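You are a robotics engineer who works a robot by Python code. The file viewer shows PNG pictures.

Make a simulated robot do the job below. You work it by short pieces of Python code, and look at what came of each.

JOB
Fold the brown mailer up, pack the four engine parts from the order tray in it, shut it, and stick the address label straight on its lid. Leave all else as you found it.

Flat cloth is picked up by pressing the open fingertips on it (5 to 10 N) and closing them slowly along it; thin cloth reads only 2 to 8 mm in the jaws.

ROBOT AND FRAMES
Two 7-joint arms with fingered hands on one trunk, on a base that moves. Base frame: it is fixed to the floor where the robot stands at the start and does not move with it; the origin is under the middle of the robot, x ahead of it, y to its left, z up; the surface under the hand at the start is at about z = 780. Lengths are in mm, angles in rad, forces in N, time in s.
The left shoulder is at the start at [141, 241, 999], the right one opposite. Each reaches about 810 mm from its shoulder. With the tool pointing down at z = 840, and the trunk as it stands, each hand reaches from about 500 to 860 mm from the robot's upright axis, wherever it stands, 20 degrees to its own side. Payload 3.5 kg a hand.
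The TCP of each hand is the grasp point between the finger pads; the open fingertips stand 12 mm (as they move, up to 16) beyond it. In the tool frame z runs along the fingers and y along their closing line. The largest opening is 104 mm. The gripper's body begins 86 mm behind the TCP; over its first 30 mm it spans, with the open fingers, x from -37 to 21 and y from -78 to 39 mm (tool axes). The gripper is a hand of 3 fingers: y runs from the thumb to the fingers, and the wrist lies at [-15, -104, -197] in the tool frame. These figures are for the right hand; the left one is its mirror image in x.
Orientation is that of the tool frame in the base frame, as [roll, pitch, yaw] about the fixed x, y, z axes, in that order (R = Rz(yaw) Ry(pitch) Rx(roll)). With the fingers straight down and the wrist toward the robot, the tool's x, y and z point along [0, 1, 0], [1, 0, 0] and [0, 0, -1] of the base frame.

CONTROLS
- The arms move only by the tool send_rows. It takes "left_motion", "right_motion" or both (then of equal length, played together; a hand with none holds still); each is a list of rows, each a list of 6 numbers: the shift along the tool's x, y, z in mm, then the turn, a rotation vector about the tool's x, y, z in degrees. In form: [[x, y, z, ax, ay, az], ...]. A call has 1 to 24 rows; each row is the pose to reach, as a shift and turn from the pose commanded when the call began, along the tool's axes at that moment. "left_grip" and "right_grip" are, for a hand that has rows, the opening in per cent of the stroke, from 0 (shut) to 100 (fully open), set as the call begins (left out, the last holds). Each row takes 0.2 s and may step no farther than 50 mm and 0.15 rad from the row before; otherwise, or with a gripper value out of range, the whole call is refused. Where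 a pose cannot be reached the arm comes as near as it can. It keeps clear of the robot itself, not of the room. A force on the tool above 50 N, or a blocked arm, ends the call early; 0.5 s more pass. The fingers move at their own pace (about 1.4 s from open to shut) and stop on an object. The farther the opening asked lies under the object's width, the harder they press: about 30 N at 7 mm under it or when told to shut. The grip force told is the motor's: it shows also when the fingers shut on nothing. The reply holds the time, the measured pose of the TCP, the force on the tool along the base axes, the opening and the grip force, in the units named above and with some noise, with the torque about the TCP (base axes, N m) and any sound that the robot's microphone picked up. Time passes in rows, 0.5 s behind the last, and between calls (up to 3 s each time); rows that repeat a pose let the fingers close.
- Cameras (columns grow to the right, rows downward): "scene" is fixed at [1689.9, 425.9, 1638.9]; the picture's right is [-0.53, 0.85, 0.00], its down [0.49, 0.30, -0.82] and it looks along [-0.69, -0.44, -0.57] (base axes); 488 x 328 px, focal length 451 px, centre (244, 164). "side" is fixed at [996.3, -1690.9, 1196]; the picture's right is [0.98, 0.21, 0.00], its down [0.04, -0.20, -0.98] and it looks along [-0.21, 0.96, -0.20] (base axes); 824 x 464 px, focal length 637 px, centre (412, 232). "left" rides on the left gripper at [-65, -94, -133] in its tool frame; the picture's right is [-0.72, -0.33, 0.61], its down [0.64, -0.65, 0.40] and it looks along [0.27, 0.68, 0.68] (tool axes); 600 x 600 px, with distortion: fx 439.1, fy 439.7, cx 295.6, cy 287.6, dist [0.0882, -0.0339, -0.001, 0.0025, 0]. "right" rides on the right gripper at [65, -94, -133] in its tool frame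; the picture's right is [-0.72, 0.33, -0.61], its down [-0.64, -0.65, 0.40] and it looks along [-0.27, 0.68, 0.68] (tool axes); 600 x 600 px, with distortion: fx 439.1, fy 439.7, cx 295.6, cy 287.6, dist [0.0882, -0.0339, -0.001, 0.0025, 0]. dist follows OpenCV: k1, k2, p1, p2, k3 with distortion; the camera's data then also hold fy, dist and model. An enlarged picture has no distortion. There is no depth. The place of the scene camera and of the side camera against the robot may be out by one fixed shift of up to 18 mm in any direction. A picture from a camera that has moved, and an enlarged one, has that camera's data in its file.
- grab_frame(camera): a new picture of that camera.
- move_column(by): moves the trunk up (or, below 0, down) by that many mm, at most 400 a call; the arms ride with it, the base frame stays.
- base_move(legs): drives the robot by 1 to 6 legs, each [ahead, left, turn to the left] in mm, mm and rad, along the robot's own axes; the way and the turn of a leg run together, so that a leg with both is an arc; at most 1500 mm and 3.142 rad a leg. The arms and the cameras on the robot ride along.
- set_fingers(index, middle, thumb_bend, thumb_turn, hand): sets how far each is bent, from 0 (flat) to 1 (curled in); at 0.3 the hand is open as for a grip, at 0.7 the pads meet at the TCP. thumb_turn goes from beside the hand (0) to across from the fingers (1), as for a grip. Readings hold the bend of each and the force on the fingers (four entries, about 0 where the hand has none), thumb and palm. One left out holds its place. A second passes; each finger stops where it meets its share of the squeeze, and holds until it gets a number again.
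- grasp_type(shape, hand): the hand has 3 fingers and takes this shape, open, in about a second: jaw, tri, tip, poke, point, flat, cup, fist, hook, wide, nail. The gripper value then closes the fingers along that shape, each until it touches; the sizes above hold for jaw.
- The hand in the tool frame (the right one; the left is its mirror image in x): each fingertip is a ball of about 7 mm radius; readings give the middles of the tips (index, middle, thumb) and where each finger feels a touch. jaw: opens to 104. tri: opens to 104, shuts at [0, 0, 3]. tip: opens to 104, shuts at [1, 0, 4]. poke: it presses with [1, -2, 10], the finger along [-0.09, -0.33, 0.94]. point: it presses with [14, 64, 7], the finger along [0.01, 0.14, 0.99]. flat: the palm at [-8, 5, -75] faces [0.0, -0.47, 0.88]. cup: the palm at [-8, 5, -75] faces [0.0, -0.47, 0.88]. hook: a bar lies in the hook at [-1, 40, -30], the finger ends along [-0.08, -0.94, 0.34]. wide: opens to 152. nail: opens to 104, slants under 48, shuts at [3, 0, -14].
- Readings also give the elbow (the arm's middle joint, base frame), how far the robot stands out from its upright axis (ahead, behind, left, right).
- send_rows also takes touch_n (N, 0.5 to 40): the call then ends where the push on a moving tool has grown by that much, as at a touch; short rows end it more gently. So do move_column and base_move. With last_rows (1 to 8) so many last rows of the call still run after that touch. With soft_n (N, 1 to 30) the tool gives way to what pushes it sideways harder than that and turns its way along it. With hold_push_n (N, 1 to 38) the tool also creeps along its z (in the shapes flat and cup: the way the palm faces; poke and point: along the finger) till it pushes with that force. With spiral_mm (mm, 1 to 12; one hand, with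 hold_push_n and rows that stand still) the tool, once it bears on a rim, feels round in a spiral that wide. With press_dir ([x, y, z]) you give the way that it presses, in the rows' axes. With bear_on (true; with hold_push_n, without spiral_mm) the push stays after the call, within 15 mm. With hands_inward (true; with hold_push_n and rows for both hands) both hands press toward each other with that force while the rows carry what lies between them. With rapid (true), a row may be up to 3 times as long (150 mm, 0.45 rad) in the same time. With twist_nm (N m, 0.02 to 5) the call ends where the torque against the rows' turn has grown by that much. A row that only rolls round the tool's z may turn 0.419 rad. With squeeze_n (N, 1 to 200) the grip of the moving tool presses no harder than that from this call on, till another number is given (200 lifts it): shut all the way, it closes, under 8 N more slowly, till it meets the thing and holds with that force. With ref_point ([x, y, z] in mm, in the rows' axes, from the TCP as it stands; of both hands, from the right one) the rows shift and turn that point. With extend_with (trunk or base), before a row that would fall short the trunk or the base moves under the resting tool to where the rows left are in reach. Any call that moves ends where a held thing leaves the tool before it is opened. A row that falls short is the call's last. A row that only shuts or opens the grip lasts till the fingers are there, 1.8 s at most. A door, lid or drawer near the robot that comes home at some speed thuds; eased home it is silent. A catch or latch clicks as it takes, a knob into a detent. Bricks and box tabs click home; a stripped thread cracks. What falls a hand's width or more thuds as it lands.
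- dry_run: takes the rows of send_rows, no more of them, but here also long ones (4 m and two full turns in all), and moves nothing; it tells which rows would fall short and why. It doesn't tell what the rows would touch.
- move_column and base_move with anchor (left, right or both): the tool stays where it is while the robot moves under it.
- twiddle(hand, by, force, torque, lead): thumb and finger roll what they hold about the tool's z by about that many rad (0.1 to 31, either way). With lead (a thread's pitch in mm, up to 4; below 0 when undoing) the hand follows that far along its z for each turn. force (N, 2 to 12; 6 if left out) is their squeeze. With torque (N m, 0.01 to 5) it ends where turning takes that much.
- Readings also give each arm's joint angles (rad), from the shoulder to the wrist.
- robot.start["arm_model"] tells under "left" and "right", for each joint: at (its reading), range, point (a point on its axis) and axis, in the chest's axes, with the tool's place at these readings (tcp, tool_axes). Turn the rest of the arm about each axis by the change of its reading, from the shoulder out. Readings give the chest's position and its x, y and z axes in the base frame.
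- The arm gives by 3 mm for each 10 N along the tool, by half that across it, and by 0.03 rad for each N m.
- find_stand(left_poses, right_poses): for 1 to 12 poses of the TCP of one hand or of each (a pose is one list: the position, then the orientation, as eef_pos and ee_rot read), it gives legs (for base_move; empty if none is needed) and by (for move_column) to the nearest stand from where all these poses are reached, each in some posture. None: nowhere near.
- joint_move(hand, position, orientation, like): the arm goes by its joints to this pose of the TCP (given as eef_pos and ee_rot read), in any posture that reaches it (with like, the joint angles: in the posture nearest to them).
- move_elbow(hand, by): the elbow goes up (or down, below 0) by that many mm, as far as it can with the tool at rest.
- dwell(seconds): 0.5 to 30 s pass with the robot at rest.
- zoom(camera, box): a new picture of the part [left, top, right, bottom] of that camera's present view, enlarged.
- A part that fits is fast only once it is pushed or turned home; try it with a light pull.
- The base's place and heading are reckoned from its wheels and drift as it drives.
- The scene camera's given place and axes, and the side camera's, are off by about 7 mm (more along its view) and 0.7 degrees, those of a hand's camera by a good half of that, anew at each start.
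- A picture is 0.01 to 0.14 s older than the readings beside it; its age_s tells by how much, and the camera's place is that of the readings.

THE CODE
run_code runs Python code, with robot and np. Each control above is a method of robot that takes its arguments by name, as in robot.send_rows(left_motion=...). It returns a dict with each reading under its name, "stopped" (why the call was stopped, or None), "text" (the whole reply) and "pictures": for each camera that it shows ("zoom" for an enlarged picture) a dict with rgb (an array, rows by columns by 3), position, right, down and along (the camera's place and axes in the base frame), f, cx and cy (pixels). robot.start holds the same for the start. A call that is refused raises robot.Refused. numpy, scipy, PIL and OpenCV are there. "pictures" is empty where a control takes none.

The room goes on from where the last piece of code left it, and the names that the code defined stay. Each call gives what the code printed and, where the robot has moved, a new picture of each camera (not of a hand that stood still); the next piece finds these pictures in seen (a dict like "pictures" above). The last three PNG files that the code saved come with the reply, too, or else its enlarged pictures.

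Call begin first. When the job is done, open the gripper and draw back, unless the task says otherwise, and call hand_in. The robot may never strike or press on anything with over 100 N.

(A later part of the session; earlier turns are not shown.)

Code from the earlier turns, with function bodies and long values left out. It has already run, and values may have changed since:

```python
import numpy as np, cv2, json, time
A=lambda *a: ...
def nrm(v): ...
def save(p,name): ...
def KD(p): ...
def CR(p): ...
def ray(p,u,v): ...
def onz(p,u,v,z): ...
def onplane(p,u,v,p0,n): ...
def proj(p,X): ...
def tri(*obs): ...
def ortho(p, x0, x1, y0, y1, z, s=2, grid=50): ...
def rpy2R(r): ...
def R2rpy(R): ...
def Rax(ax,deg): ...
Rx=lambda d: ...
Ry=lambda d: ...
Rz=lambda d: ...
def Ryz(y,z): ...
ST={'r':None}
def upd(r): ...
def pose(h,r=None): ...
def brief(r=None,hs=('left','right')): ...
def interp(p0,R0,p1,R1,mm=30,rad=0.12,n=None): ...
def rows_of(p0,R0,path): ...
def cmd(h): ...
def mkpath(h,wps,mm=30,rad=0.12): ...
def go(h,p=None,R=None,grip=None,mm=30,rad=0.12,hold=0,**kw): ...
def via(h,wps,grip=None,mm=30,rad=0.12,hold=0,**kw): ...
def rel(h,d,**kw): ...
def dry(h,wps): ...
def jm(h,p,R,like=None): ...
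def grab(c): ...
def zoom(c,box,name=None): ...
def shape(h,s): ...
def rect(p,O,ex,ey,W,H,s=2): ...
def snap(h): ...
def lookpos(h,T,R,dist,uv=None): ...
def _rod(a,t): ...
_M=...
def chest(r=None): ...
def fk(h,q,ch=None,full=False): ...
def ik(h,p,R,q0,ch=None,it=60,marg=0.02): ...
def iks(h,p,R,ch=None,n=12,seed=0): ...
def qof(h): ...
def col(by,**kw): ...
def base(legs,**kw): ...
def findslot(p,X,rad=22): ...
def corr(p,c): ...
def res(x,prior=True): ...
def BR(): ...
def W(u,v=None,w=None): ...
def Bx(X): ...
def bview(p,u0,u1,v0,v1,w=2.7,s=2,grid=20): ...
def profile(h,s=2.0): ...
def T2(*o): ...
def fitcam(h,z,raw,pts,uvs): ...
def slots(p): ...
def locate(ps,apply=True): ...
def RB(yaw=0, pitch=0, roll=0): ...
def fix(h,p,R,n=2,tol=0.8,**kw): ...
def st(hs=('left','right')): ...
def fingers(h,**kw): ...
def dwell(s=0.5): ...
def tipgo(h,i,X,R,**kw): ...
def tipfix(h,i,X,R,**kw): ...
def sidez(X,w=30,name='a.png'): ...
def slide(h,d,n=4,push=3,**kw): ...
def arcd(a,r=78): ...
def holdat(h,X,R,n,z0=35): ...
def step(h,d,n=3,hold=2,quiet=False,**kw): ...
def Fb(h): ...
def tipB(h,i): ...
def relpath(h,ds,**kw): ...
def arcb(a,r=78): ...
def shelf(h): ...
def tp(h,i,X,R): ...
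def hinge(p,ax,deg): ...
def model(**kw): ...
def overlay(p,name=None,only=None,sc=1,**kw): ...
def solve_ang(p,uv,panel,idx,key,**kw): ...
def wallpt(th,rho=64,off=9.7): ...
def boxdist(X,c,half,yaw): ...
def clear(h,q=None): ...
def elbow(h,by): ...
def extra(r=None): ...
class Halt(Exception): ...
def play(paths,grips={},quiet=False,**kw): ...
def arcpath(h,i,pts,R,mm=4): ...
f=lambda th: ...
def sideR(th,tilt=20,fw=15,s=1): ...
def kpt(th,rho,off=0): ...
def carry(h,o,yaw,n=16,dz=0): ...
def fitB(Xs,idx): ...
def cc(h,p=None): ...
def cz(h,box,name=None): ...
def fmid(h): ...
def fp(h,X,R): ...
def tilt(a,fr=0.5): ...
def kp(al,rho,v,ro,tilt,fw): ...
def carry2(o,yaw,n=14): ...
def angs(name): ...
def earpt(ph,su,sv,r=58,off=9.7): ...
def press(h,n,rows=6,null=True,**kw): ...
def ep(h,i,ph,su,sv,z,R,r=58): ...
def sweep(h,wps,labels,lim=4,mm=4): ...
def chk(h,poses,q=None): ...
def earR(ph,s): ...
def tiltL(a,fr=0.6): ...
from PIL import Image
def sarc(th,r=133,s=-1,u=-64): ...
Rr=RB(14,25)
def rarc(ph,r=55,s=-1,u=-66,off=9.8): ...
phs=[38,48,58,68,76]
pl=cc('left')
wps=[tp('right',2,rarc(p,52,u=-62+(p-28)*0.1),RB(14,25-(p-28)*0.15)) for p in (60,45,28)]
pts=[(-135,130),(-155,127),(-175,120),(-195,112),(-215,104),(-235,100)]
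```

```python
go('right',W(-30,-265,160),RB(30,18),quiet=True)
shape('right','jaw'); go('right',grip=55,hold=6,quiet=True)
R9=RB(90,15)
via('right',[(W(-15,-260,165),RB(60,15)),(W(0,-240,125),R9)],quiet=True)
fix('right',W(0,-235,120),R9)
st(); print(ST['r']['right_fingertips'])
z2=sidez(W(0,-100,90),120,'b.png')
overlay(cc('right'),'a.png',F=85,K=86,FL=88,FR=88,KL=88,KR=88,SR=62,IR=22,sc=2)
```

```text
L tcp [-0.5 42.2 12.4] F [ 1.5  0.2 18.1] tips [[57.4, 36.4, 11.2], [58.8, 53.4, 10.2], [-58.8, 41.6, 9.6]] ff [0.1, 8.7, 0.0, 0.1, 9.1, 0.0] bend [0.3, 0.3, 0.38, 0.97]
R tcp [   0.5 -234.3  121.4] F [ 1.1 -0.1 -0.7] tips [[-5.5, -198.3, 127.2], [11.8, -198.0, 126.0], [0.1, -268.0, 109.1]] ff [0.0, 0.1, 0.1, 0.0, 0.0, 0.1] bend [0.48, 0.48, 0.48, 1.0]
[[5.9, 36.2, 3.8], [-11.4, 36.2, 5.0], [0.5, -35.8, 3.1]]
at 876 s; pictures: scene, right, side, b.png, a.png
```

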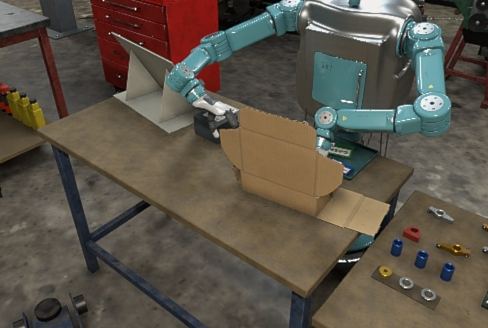

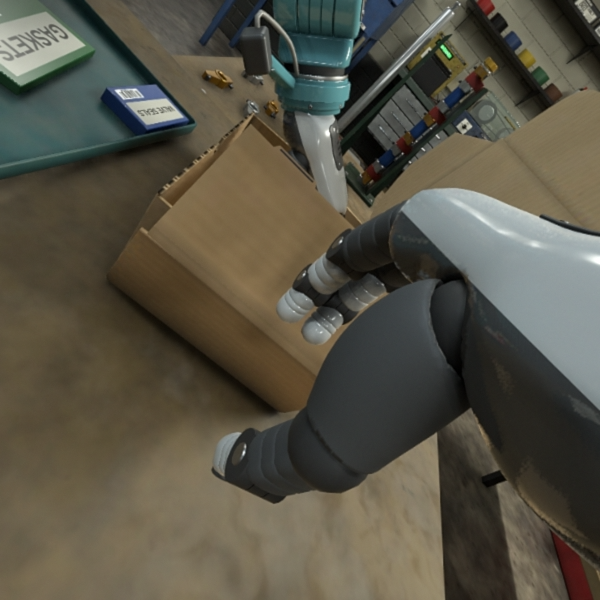

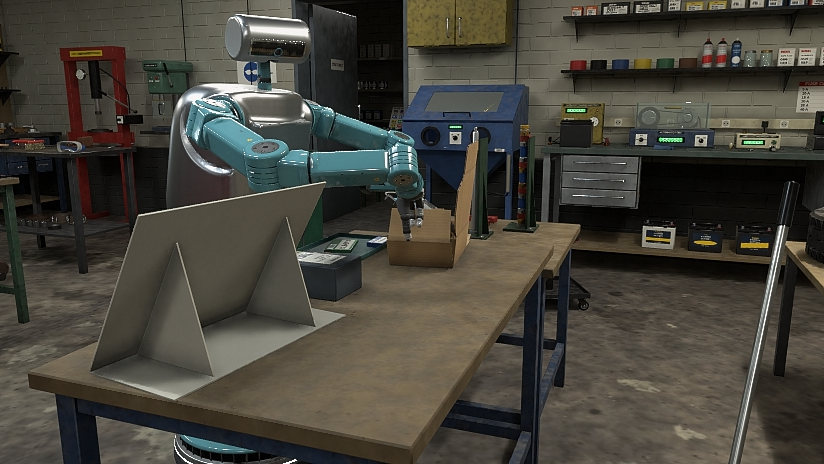

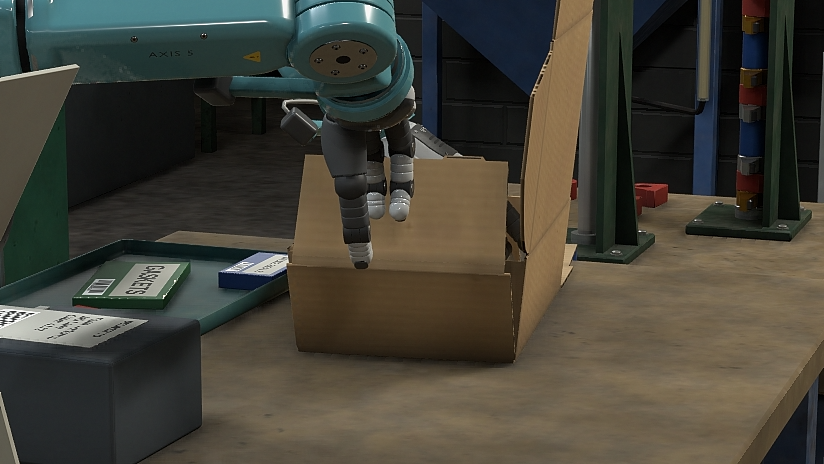

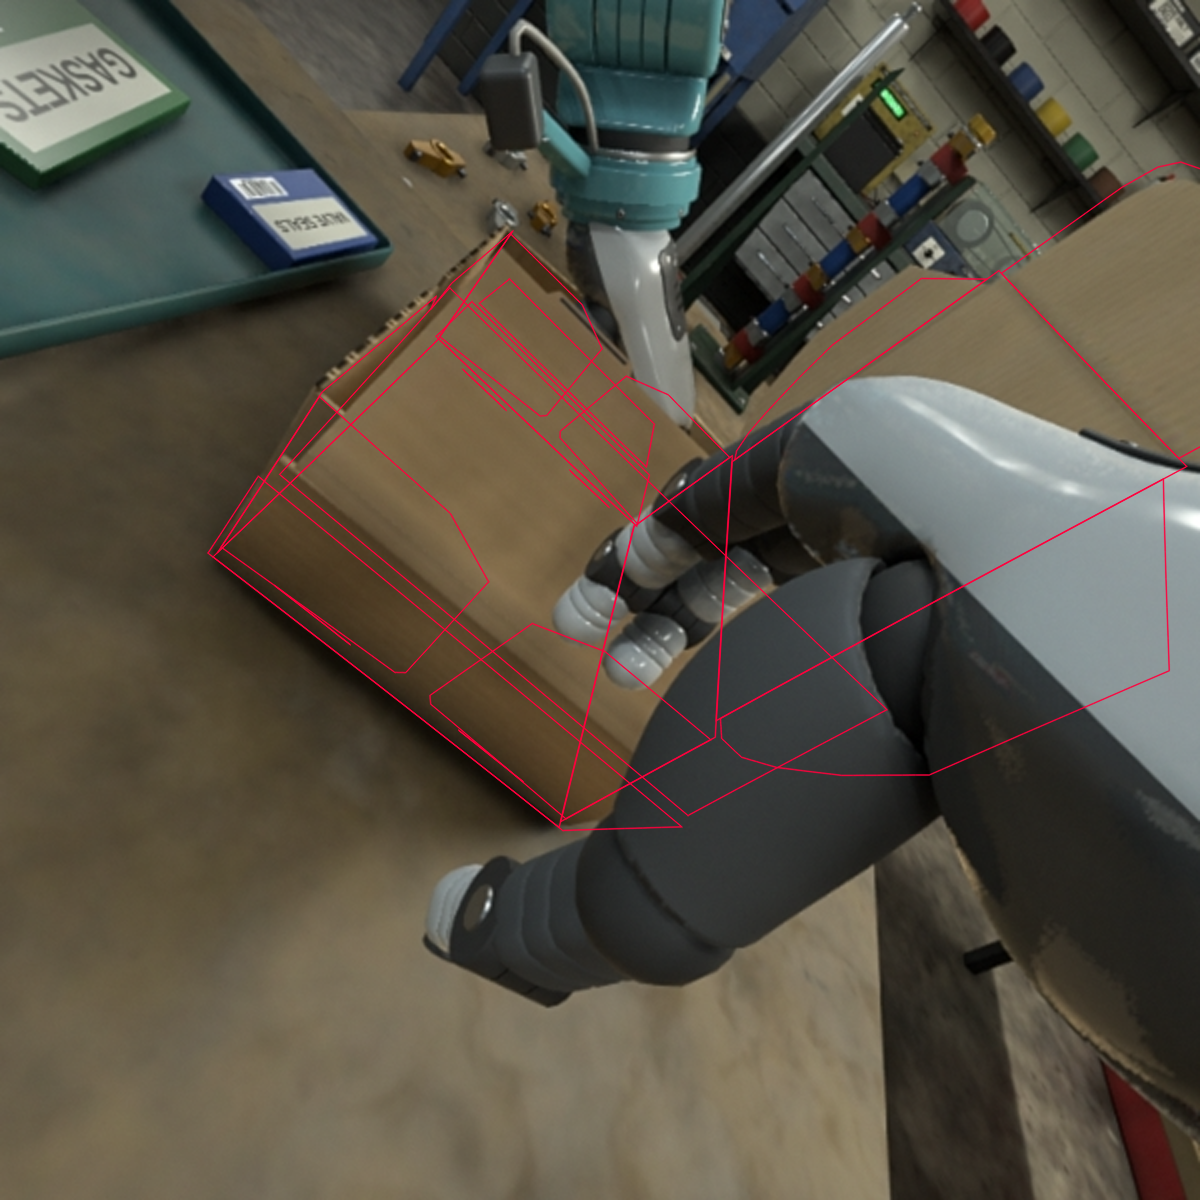

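```python
def rarc2(ph,r=50,s=-1,u=0,off=9.8):
    t=np.radians(ph); hv=125.5 if ph<60 else 125.5-5*min(1,(ph-60)/45)
    return W(u,s*(hv-r*np.sin(t)+off*np.cos(t)),79+r*np.cos(t)+off*np.sin(t))
wps=[fp('right',W(0,v,z),R9) for v,z in [(-165,126),(-145,128),(-128,130)]]+[fp('right',rarc2(p,52),R9) for p in (25,40,55,70,82,92)]
ok=sweep('right',wps,[-165,-145,-128,25,40,55,70,82,92],lim=5,mm=6)
st()
z2=sidez(W(0,-100,70),100,'b.png')
```

```text
-165 [-0.2  0.1 -0.8] [0.1, 0.0, 0.1, 0.0, 0.1, 0.1]
-145 [ 0.1 -0.4  0. ] [0.1, 0.2, 0.0, 0.0, 0.1, 0.0]
-128 [-0.5 -0.6  0.3] [0.1, 0.3, 0.1, 0.0, 0.1, 0.0]
25 [ 0.5 -0.6  0.5] [0.4, 0.0, 0.0, 0.1, 0.0, 0.1]
40 [ 0.4 -0.5  0.4] [0.7, 0.0, 0.0, 0.0, 0.1, 0.1]
55 [0.9 0.3 1. ] [1.1, 0.1, 0.0, 0.0, 0.1, 0.0]
70 [-0.6 -0.5  1.4] [0.6, 1.1, 0.0, 0.1, 0.1, 0.0]
82 [ 0.2 -1.3  2.2] [0.0, 2.2, 0.0, 0.0, 0.1, 0.0]
92 [ 1.  -0.1  1.3] [0.0, 1.7, 0.0, 0.0, 0.0, 0.0]
L tcp [-0.3 42.4 12. ] F [-1.1  0.2 18.1] tips [[57.6, 36.4, 10.9], [59.7, 54.0, 8.9], [-56.4, 42.0, 9.8]] ff [0.0, 10.3, 0.1, 0.0, 7.9, 0.0] bend [0.3, 0.3, 0.38, 0.97]
R tcp [  -3.8 -105.1   83.8] F [ 1.  -0.1  1.3] tips [[-10.1, -69.4, 89.3], [7.3, -67.9, 90.0], [-4.3, -138.9, 71.5]] ff [0.0, 1.7, 0.0, 0.0, 0.0, 0.0] bend [0.48, 0.47, 0.48, 1.0]
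at 889 s; pictures: scene, right, side, b.png
```

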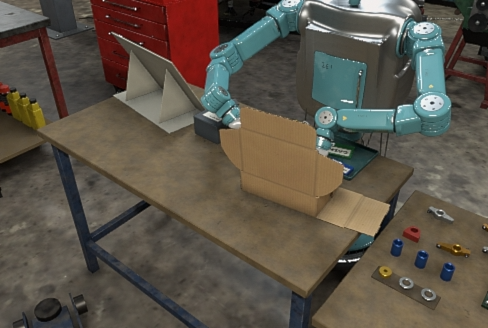

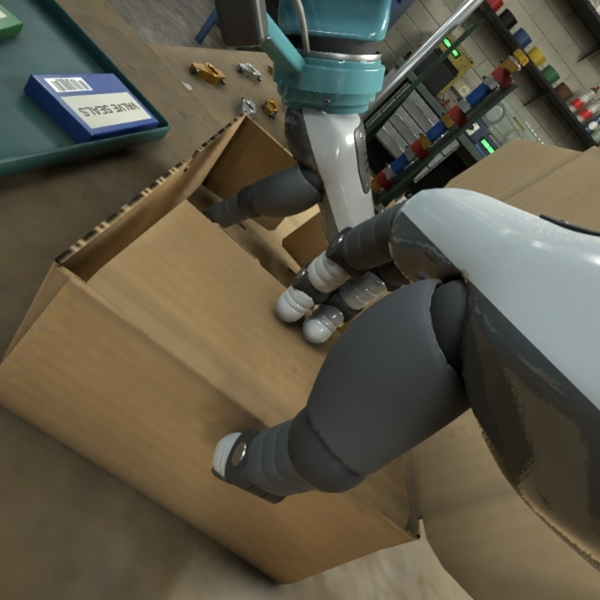

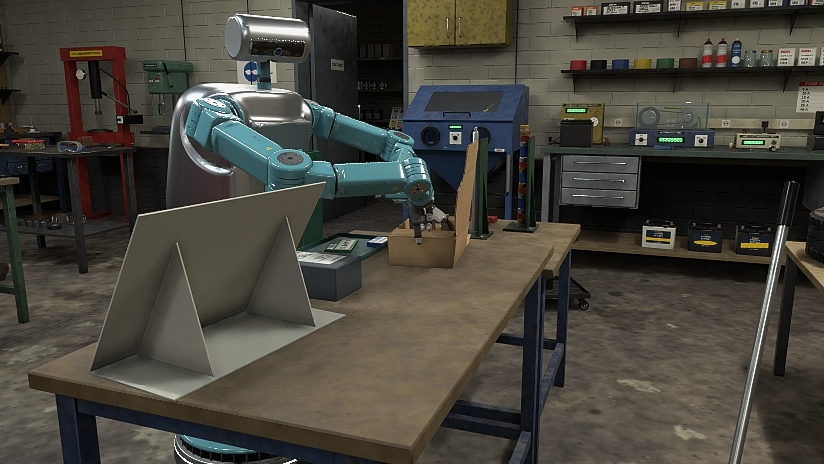

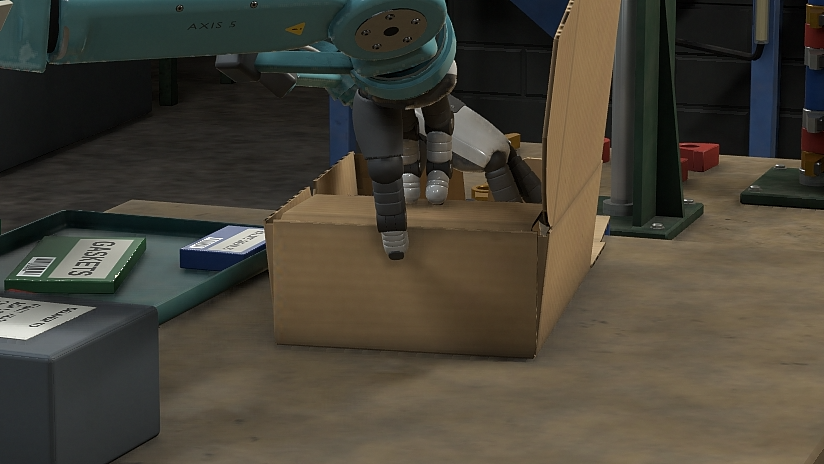

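```python
def rollstep(h,ph,pitch,s,g0,vt=138.0,r=50,lim=8,u=0):
    R=RB(-90*s,pitch)
    Xf=Bx(rarc2(ph,r,s,u)); d=(vt-abs(Xf[1]))/np.cos(np.radians(pitch)); g=(d-15)/1.04
    if abs(g-g0)<3.2: g=g0
    d=15+1.04*g
    p=W(*Xf)-R@A(fmid(h)[0],d/2,4.4)
    go(h,p,R,mm=4,rad=0.04,quiet=True)
    if g!=g0: go(h,grip=float(g),hold=2,quiet=True)
    ff=ST['r'][h+'_finger forces']; print(ph,'g',round(g,1),Fb(h).round(1),ff,'f',tipB(h,0),'t',tipB(h,2))
    return g,(max(ff)<lim and np.linalg.norm(Fb(h))<lim+2)
g=55
for ph,pi in [(102,14),(112,12),(122,10),(132,8)]:
    g,ok=rollstep('right',ph,pi,-1,g)
    if not ok: break
z2=sidez(W(0,-100,70),100,'b.png')
```

```text
102 g 55 [-0.5  0.1  2.1] [0.0, 1.8, 0.0, 0.0, 0.1, 0.1] f [ -8.5 -68.7  81. ] t [  -1.4 -139.1   63.3]
112 g 55 [0.6 0.5 2.4] [0.0, 1.8, 0.0, 0.0, 0.0, 0.0] f [ -7.8 -69.4  72.2] t [  -0.7 -140.4   57.5]
122 g 49.1 [-0.7  2.7  1.2] [0.1, 1.7, 0.0, 0.0, 0.1, 0.0] f [ -8.1 -72.2  63.4] t [  -2.2 -138.    51.8]
132 g 45.0 [0.8 1.3 0.8] [0.4, 1.2, 0.0, 0.0, 0.0, 0.1] f [ -9.1 -75.   54.7] t [  -1.3 -138.4   46.9]
at 898 s; pictures: scene, right, side, b.png
```

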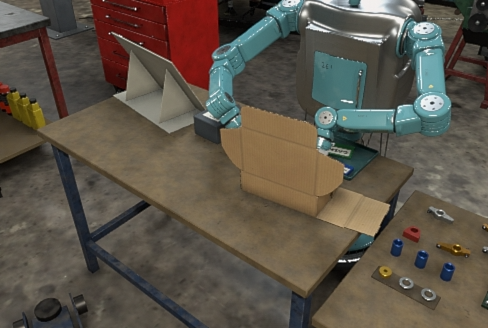

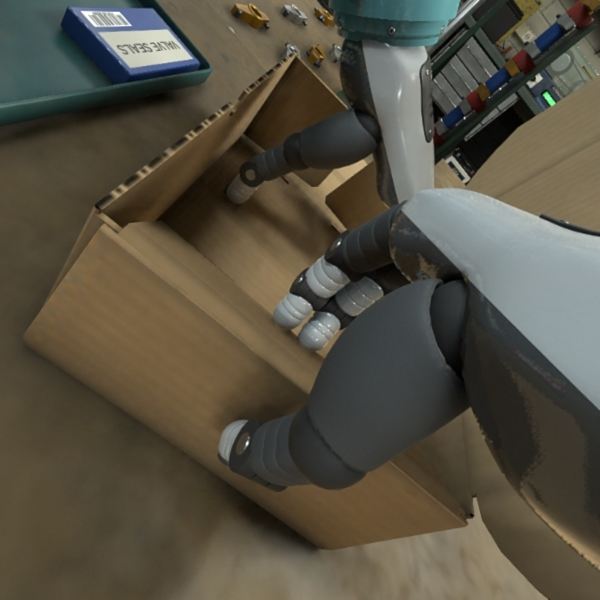

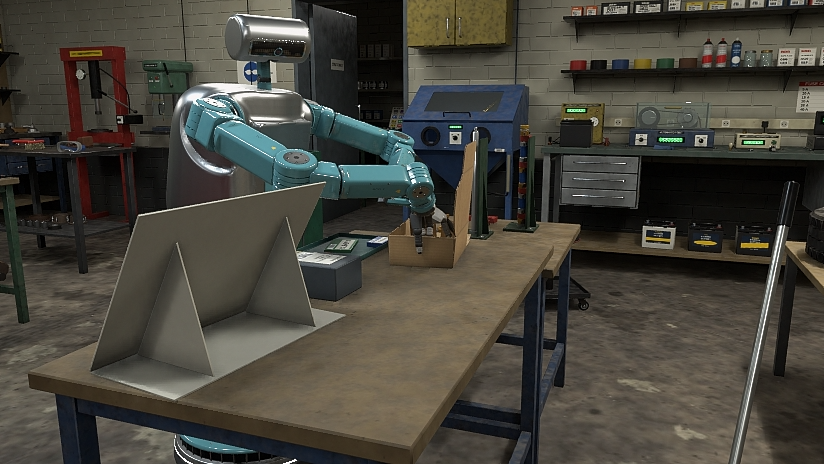

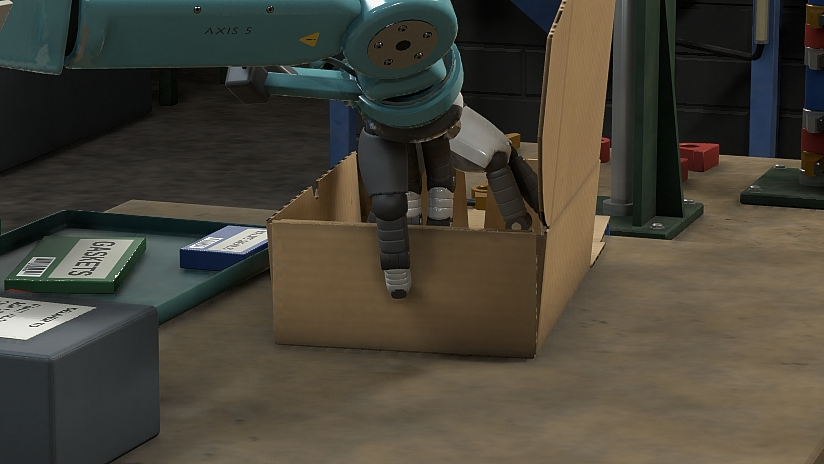

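```python
for ph,pi in [(142,5),(151,3),(159,1),(166,0)]:
    g,ok=rollstep('right',ph,pi,-1,g,r=52)
    if not ok: break
st()
z2=sidez(W(0,-100,70),100,'b.png')
pl=cc('left'); Image.fromarray(pl['rgb']).save('a.png')
```

```text
142 g 40.8 [0.2 0.2 0.8] [0.9, 0.9, 0.1, 0.1, 2.1, 0.0] f [ -7.5 -82.4  44.9] t [  -1.7 -135.1   41.2]
(false held-thing stop, resuming)
151 g 35.0 [ 0.2 -0.3  0.1] [1.1, 0.7, 0.0, 0.0, 2.5, 0.0] f [ -9.6 -90.6  38.9] t [  -2.8 -134.5   36.7]
(false held-thing stop, resuming)
159 g 29.1 [-0.6 -0.3  1.5] [0.8, 0.7, 0.0, 0.1, 0.7, 0.0] f [ -7.9 -93.6  34.7] t [  -2.6 -135.4   34.9]
(false held-thing stop, resuming)
166 g 23.6 [-0.1  2.8  1.7] [1.7, 1.5, 0.0, 0.0, 0.4, 0.0] f [  -8.6 -100.2   32.4] t [  -3.1 -136.3   34.9]
L tcp [-0.3 43.1 13.7] F [-2.4 -0.6 18.4] tips [[57.5, 37.0, 12.5], [58.8, 54.3, 11.7], [-58.9, 42.4, 12.1]] ff [0.1, 10.4, 0.0, 0.0, 7.0, 0.1] bend [0.3, 0.3, 0.38, 0.97]
R tcp [  -2.1 -119.2   36.2] F [-0.1  2.8  1.7] tips [[-8.6, -100.2, 32.4], [9.6, -97.9, 31.9], [-3.1, -136.3, 34.9]] ff [1.7, 1.5, 0.0, 0.0, 0.4, 0.0] bend [0.6, 0.6, 0.6, 1.0]
at 915 s; pictures: scene, right, side, b.png, a.png
```

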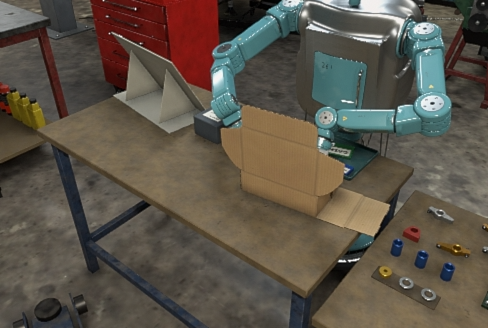

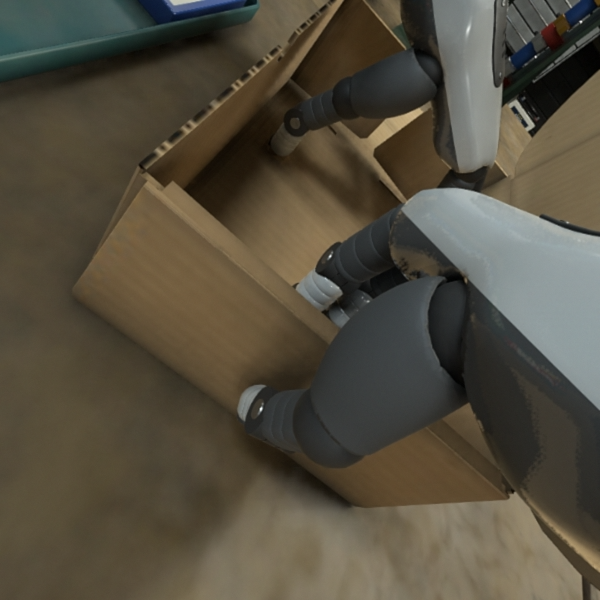

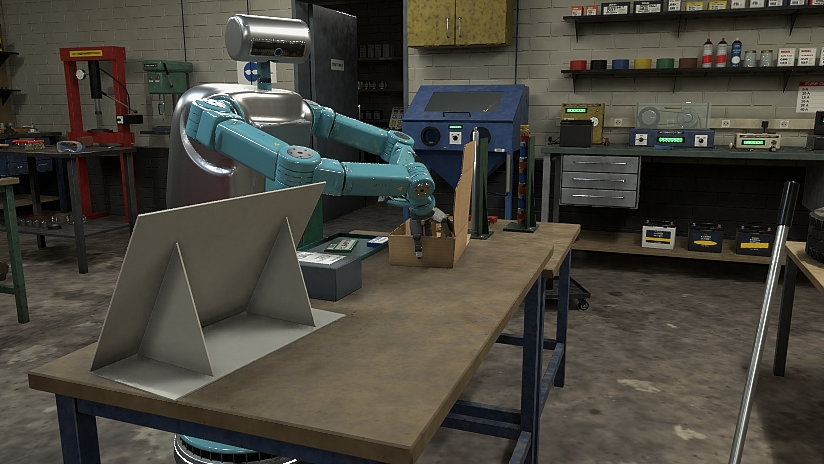

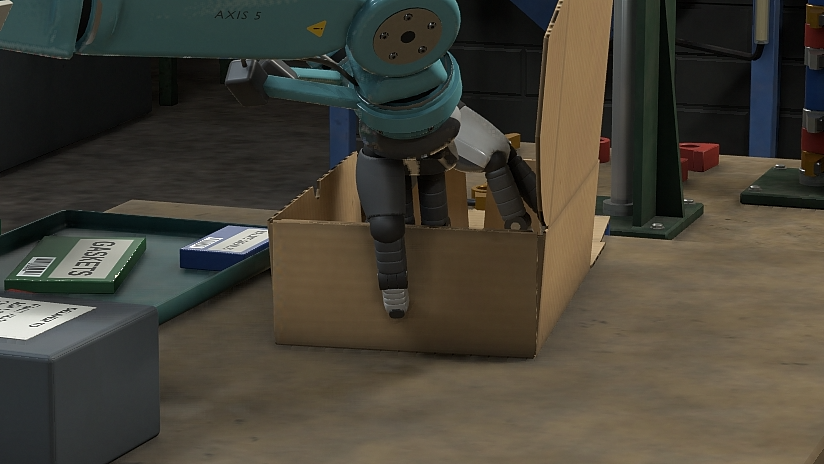

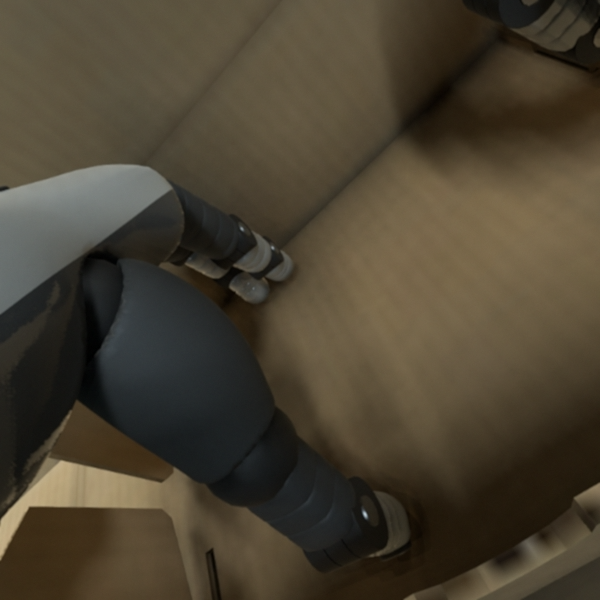

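```python
R90=RB(90,0)
go('right',W(-2,-120,28),R90,mm=3)
r=go('right',W(-2,-121.5,28),R90,grip=0,squeeze_n=14,hold=6)
print(r['text'][:1500])
z2=sidez(W(0,-100,70),100,'b.png')
cz('left',[440,0,600,160],'a.png');
```

```text
(false held-thing stop, resuming)
R tcp [  -2.3 -117.3   30.5] F [-0.8  5.2  5.1] tips [[-8.5, -98.2, 26.8], [9.1, -98.5, 27.3], [-2.6, -137.0, 27.9]] ff [2.0, 3.8, 0.0, 0.0, 0.0, 0.0] bend [0.61, 0.61, 0.6, 1.0]
R tcp [  -3.5 -119.7   29.3] F [-0.6  2.1  3.1] tips [[-9.1, -98.8, 26.1], [7.6, -97.6, 26.6], [-3.2, -133.3, 27.1]] ff [8.0, 5.6, 0.0, 0.1, 10.7, 0.0] bend [0.6, 0.59, 0.63, 1.0]
time: 921.2
left_eef_pos: [684.2, 36.2, 793.9]
left_ee_rot: [3.113, -0.002, 1.553]
left_force: [-2.0, -1.6, 17.9]
left_mean force: [-0.95, -0.03, 17.71]
left_still pressing with: 18
left_ft_torque: [0.06, -0.06, -0.04]
left_width: 93.8
left_finger_force: 0.1
left_shape: jaw
left_bend: [0.3, 0.3, 0.38, 0.97]
left_finger forces: [0.0, 9.5, 0.0, 0.0, 8.5, 0.1]
left_fingertips: [[-6.0, 57.8, 2.8], [11.3, 59.0, 3.7], [-0.8, -58.1, 1.1]]
left_touch: [-, [9.6, 62.0, 11.7], [-3.9, -63.2, 7.6]]
left_joint angles: [1.384, 0.564, -1.658, 1.827, 0.508, -1.332, 1.569]
left_elbow: [510.5, 319.9, 1050.3]
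right_eef_pos: [678.1, -126.5, 809.3]
right_ee_rot: [3.139, 0.004, 3.125]
right_force: [-0.6, 2.1, 3.1]
right_mean force: [-0.29, 2.6, 2.82]
right_ft_torque: [0.15, -0.03, 0.03]
right_width: 24.9
right_finger_force: 14.5
right_shape: jaw
right_bend: [0.6, 0.59, 0.63, 1.0]
right_finger forces: [8.0, 5.6, 0.0, 0.1, 10.7, 0.0]
right_fingertips: [[5.6, 20.9, 3.2], [-11.1, 22.1, 2.8], [-0.3, -13.6, 2.2]]
right_touch: [[5.9, 17.4, 4.4], [-11.0, 17.1, 5.5], [0.2, -7.8, 2.6]]
right_joint angles: [1.365, 0.33, -1.358, 1.087, 1.782, -1.122, -1.101]
right_elbow: [453.8, -366.7, 1043.3]
right joints allow a turn about the tool's z of: [3.316, -0.524]
trunk travel left (down, up): [-244.0, 510.0]
robot x, y, heading: [134.0, -14.8, -0.122]
stands out: [631.0, 240.0, 438.0, 384.0]
chest position: [194.8, -23.2, 1150.9]
chest axes: [[0.9772, -0.1205, -0.1748], [0.1224, 0.9925, 0.0001], [0.1734, -0.0215, 0
at 922 s; pictures: scene, right, side, b.png, a.png
```

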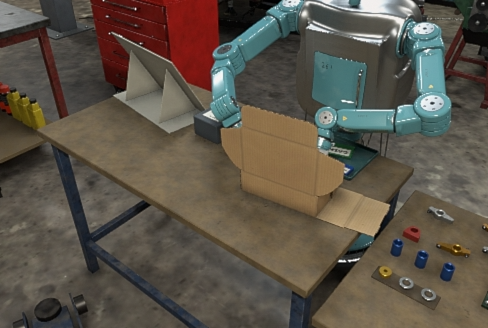

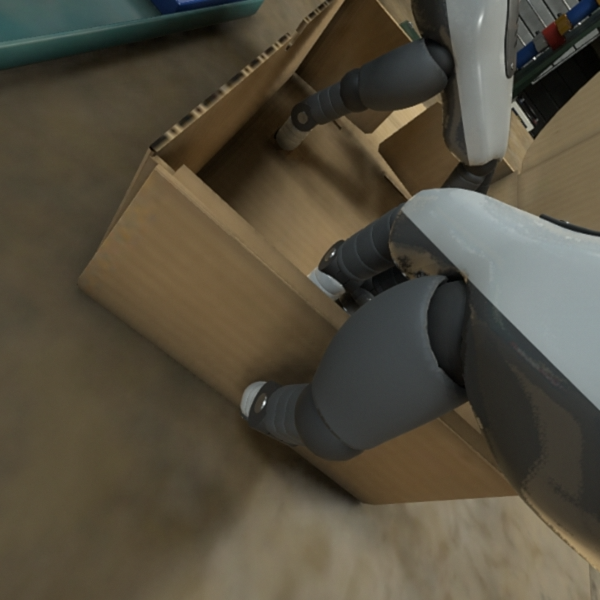

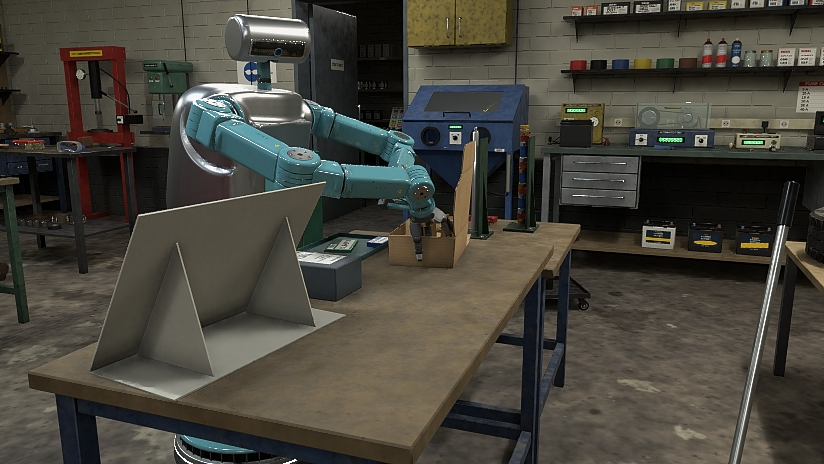

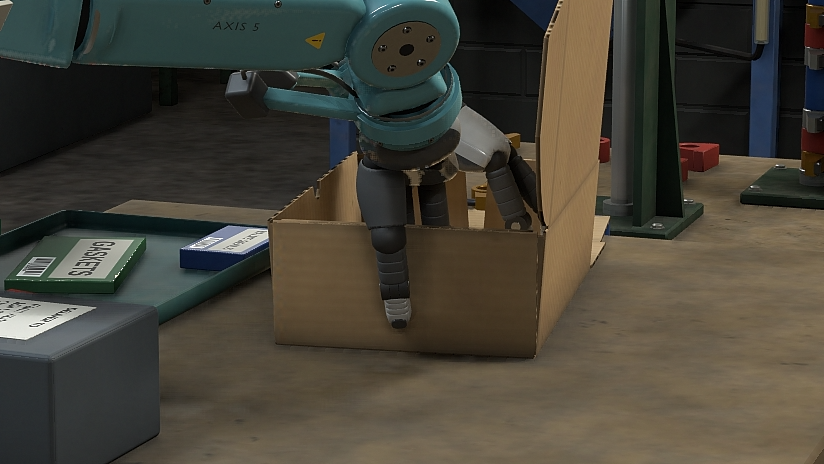

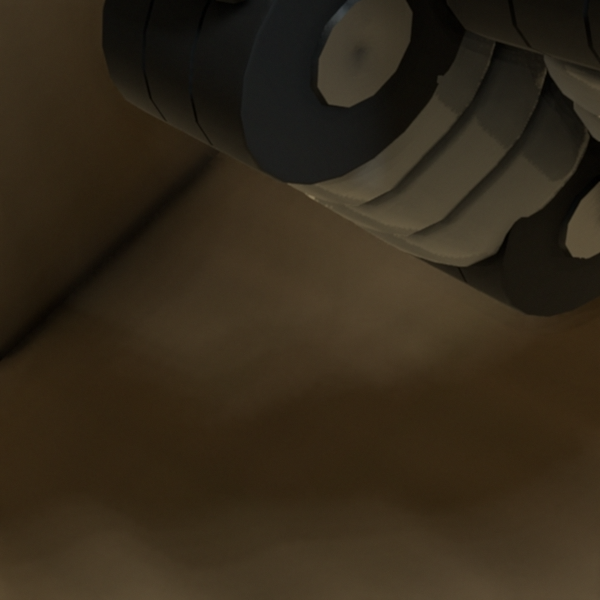

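```python
for sq in (20,27):
    r=upd(robot.send_rows(right_motion=[[0]*6]*5,right_grip=0,squeeze_n=sq)); extra(r)
    print(sq,r['stopped'],r['right_width'],r['right_finger_force'],r['right_finger forces'],r['right_touch'],Fb('right'),[k for k in r if 'sound' in k or 'heard' in k])
    if r['right_width']<14: break
st()
z2=sidez(W(0,-100,70),100,'b.png')
```

```text
20 None 23.1 20.2 [10.4, 6.3, 0.1, 0.1, 15.8, 0.0] [[6.0, 15.1, 3.8], [-11.0, 15.0, 4.2], [0.3, -8.4, 1.8]] [0.1 1.7 2.3] []
27 None 18.0 27.6 [11.5, 5.8, 0.1, 0.0, 21.3, 0.1] [[6.7, 11.8, 2.8], [-9.8, 9.7, 3.2], [1.5, -5.9, 1.0]] [ 0.1 -4.6  1.3] []
L tcp [-0.1 43.  13.8] F [-0.1  1.5 18. ] tips [[57.8, 37.0, 12.5], [59.0, 54.3, 11.7], [-58.1, 42.2, 11.2]] ff [0.1, 9.4, 0.0, 0.0, 8.7, 0.0] bend [0.3, 0.3, 0.38, 0.97]
R tcp [  -1.8 -122.8   28.2] F [ 0.1 -4.6  1.3] tips [[-7.3, -107.6, 26.1], [8.3, -106.8, 25.9], [-1.8, -133.5, 25.7]] ff [11.5, 5.8, 0.1, 0.0, 21.3, 0.1] bend [0.66, 0.64, 0.65, 1.0]
at 927 s; pictures: scene, right, side, b.png
```

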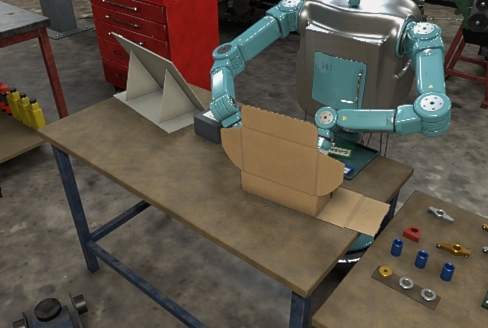

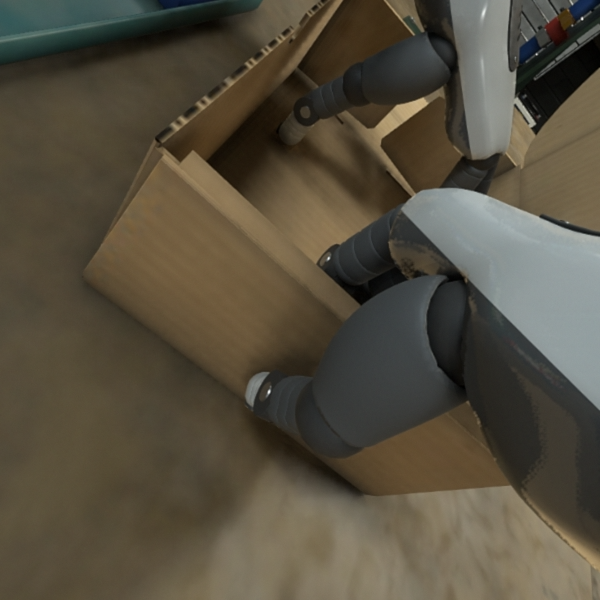

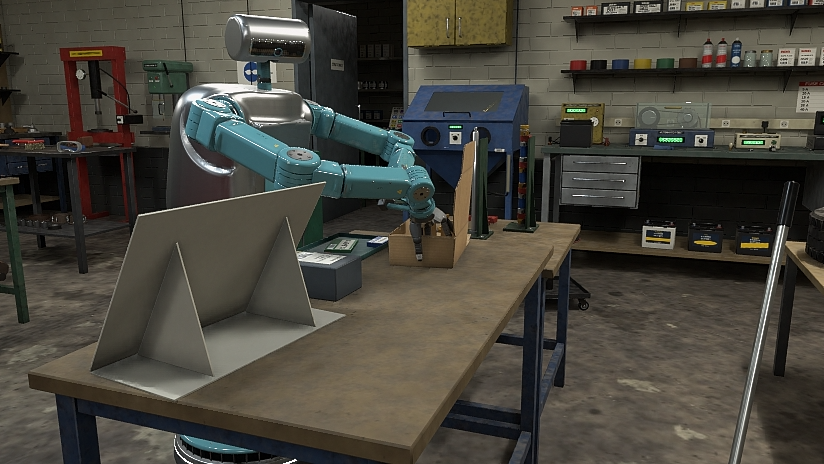

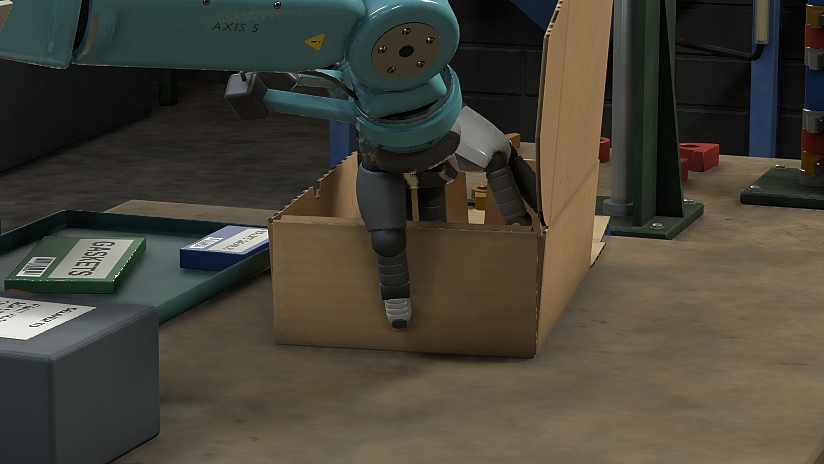

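```python
def rep(h,r): print(r['stopped'],r[h+'_width'],r[h+'_finger_force'],r[h+'_finger forces'],r.get(h+'_touch'),Fb(h),tipB(h,0),tipB(h,2),[l for l in r['text'].split('\n') if 'ound' in l or 'lick' in l or 'heard' in l])
r=step('right',[0,-2.5,0],n=3,hold=4,quiet=True,right_grip=0,squeeze_n=30); rep('right',r)
z2=sidez(W(0,-100,70),100,'b.png')
cz('left',[470,0,600,130],'a.png');
```

```text
None 13.5 30.0 [13.9, 5.8, 0.1, 0.0, 23.8, 0.0] [[7.2, 8.4, 2.0], [-10.5, 7.9, 1.7], [1.5, -1.7, 1.1]] [ 3.2 -4.2  0.3] [  -8.6 -114.3   24.8] [  -2.4 -133.9   26.4] []
at 932 s; pictures: scene, right, side, b.png, a.png
```

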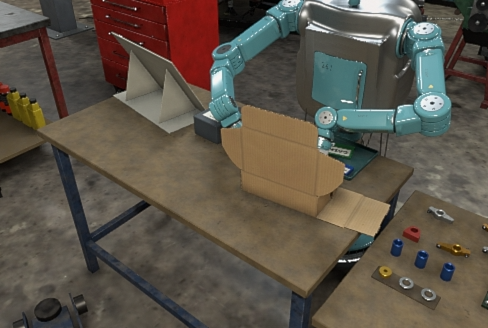

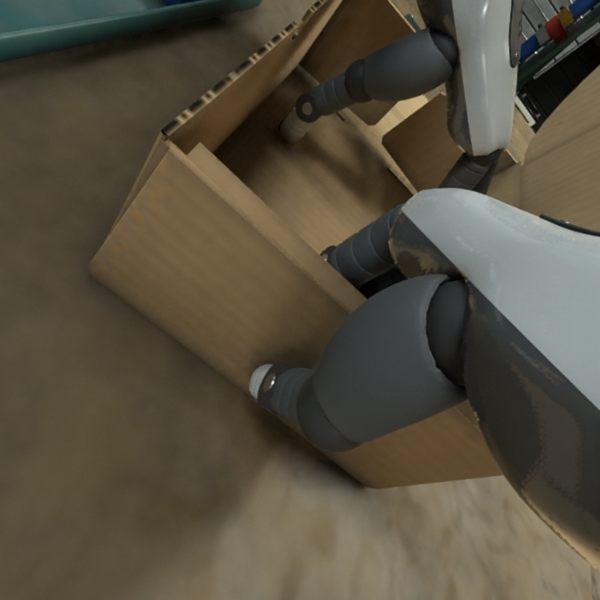

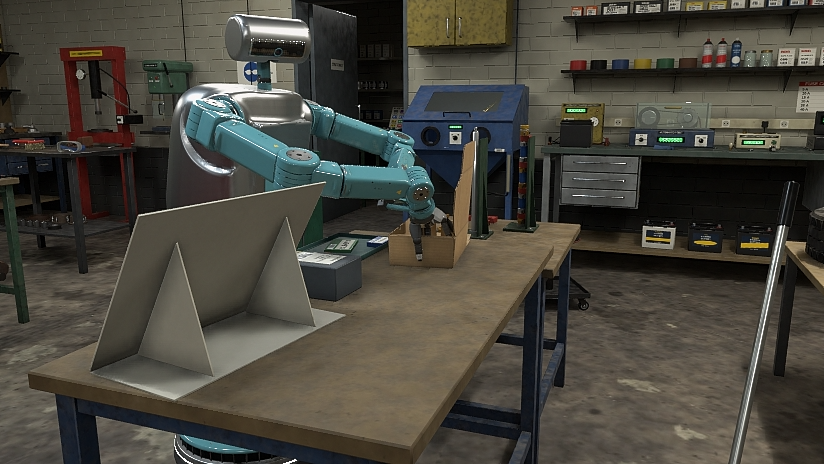

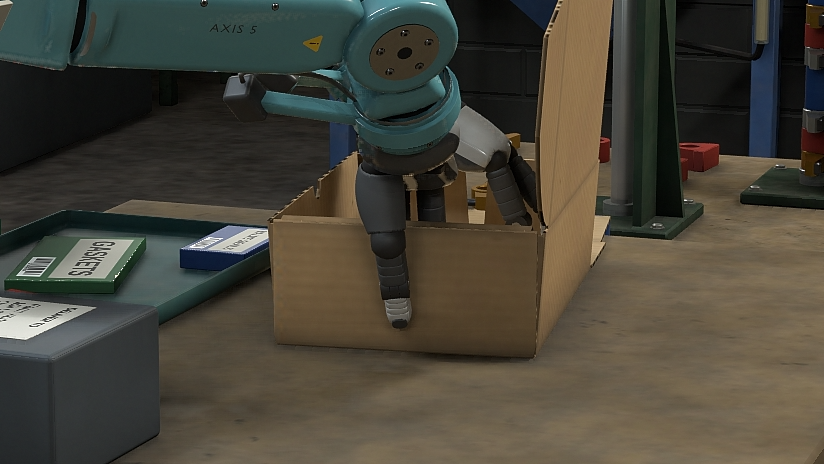

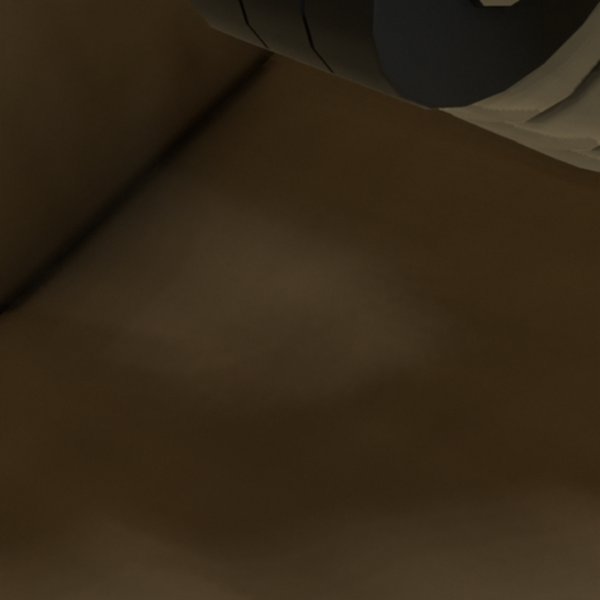

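```python
print(r['text'][-600:])
r=step('right',[0,0,0],n=1,hold=5,quiet=True,right_grip=0,squeeze_n=8); rep('right',r)
print(r['text'][-300:])
z2=sidez(W(0,-125,70),50,'b.png')
pl=cc('left'); Image.fromarray(np.clip(pl['rgb']*1.8,0,255).astype('uint8')).resize((900,900)).save('a.png')
```

```text
.1, 0.0, 23.8, 0.0]
right_fingertips: [[6.9, 12.9, 2.3], [-10.6, 13.2, 1.2], [0.6, -6.7, 0.8]]
right_touch: [[7.2, 8.4, 2.0], [-10.5, 7.9, 1.7], [1.5, -1.7, 1.1]]
right_joint angles: [1.363, 0.339, -1.358, 1.087, 1.778, -1.124, -1.105]
right_elbow: [448.3, -370.6, 1040.9]
right joints allow a turn about the tool's z of: [3.316, -0.524]
trunk travel left (down, up): [-244.0, 510.0]
robot x, y, heading: [134.0, -14.8, -0.122]
stands out: [631.0, 240.0, 438.0, 387.0]
chest position: [195.1, -23.7, 1150.9]
chest axes: [[0.9772, -0.1204, -0.1751], [0.1224, 0.9925, 0.0005], [0.1737, -0.022, 0.9846]]
  | heard: click, click
None 14.5 8.1 [2.3, 0.4, 0.0, 0.0, 5.8, 0.0] [[5.3, 6.9, 1.3], [-11.3, 6.9, 3.6], [0.9, -2.6, 2.2]] [ 0.6 -3.4  2.4] [  -7.1 -114.9   25.2] [  -1.1 -134.7   25.6] ['heard: click, click']
: [3.316, -0.524]
trunk travel left (down, up): [-244.0, 510.0]
robot x, y, heading: [134.0, -14.8, -0.122]
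stands out: [631.0, 240.0, 438.0, 387.0]
chest position: [195.0, -23.6, 1150.9]
chest axes: [[0.9772, -0.1205, -0.175], [0.1224, 0.9925, 0.0004], [0.1736, -0.0218, 0.9846]]
heard: click, click
at 936 s; pictures: scene, side, b.png, a.png
```

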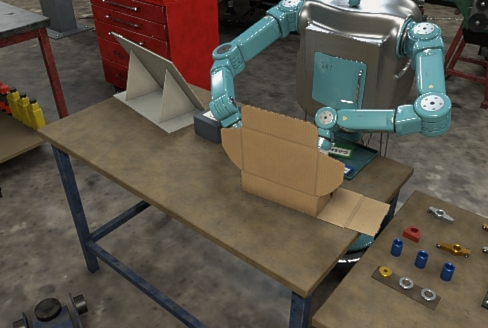

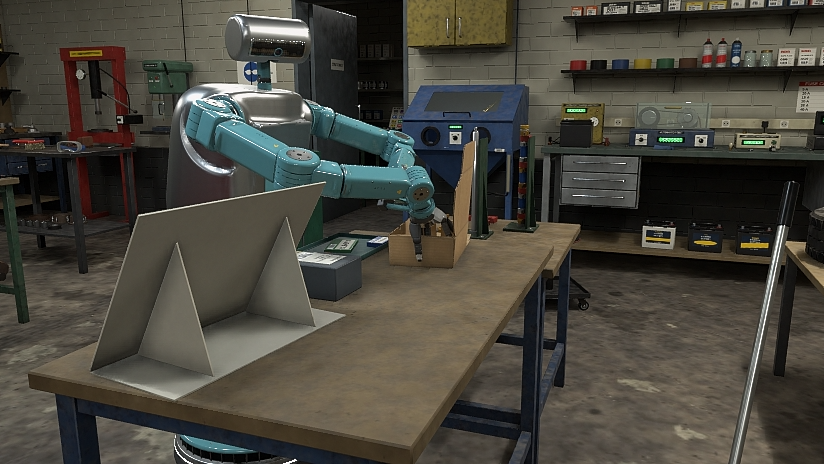

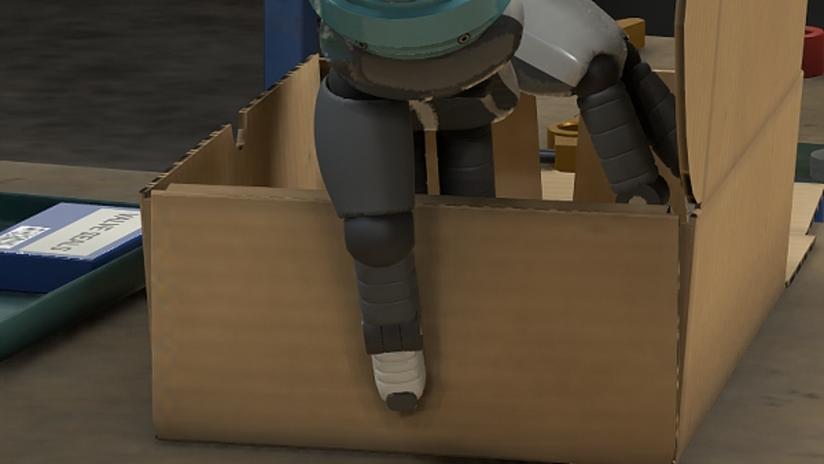

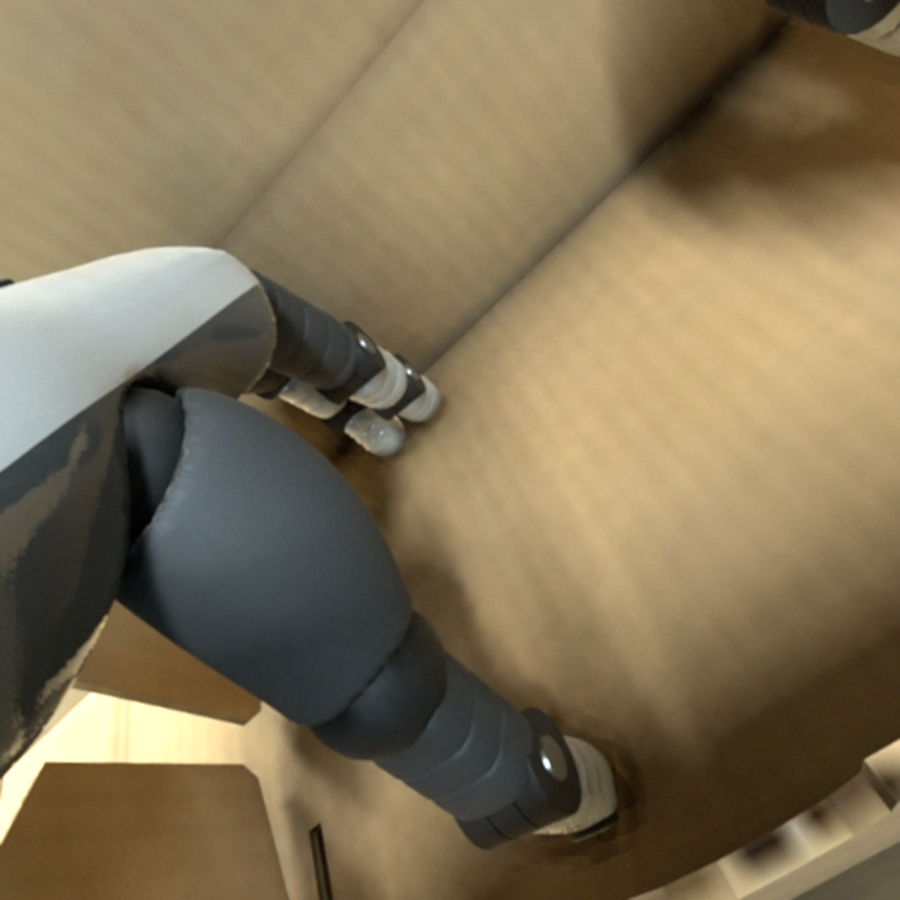

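```python
r=step('right',[0,2,0],n=1,hold=5,quiet=True,right_grip=40,squeeze_n=200); rep('right',r)
go('right',W(-2,-124,125),R90,mm=15)
z2=sidez(W(0,-125,70),50,'b.png')
pl=cc('left'); Image.fromarray(np.clip(pl['rgb']*1.5,0,255).astype('uint8')).resize((900,900)).save('a.png')
```

```text
| heard: click, click
None 41.3 0.1 [0.1, 0.1, 0.0, 0.0, 0.0, 0.1] None [-0.   0.1 -0.1] [ -9.8 -93.5  22.5] [  -4.2 -150.3   24.3] ['heard: click, click']
R tcp [  -1.5 -125.6  125.6] F [ 0.3 -0.2  0.4] tips [[-7.6, -97.4, 121.3], [9.6, -97.8, 122.4], [-2.1, -154.2, 122.7]] ff [0.1, 0.0, 0.0, 0.0, 0.1, 0.1] bend [0.54, 0.54, 0.55, 1.0]
at 942 s; pictures: scene, right, side, b.png, a.png
```

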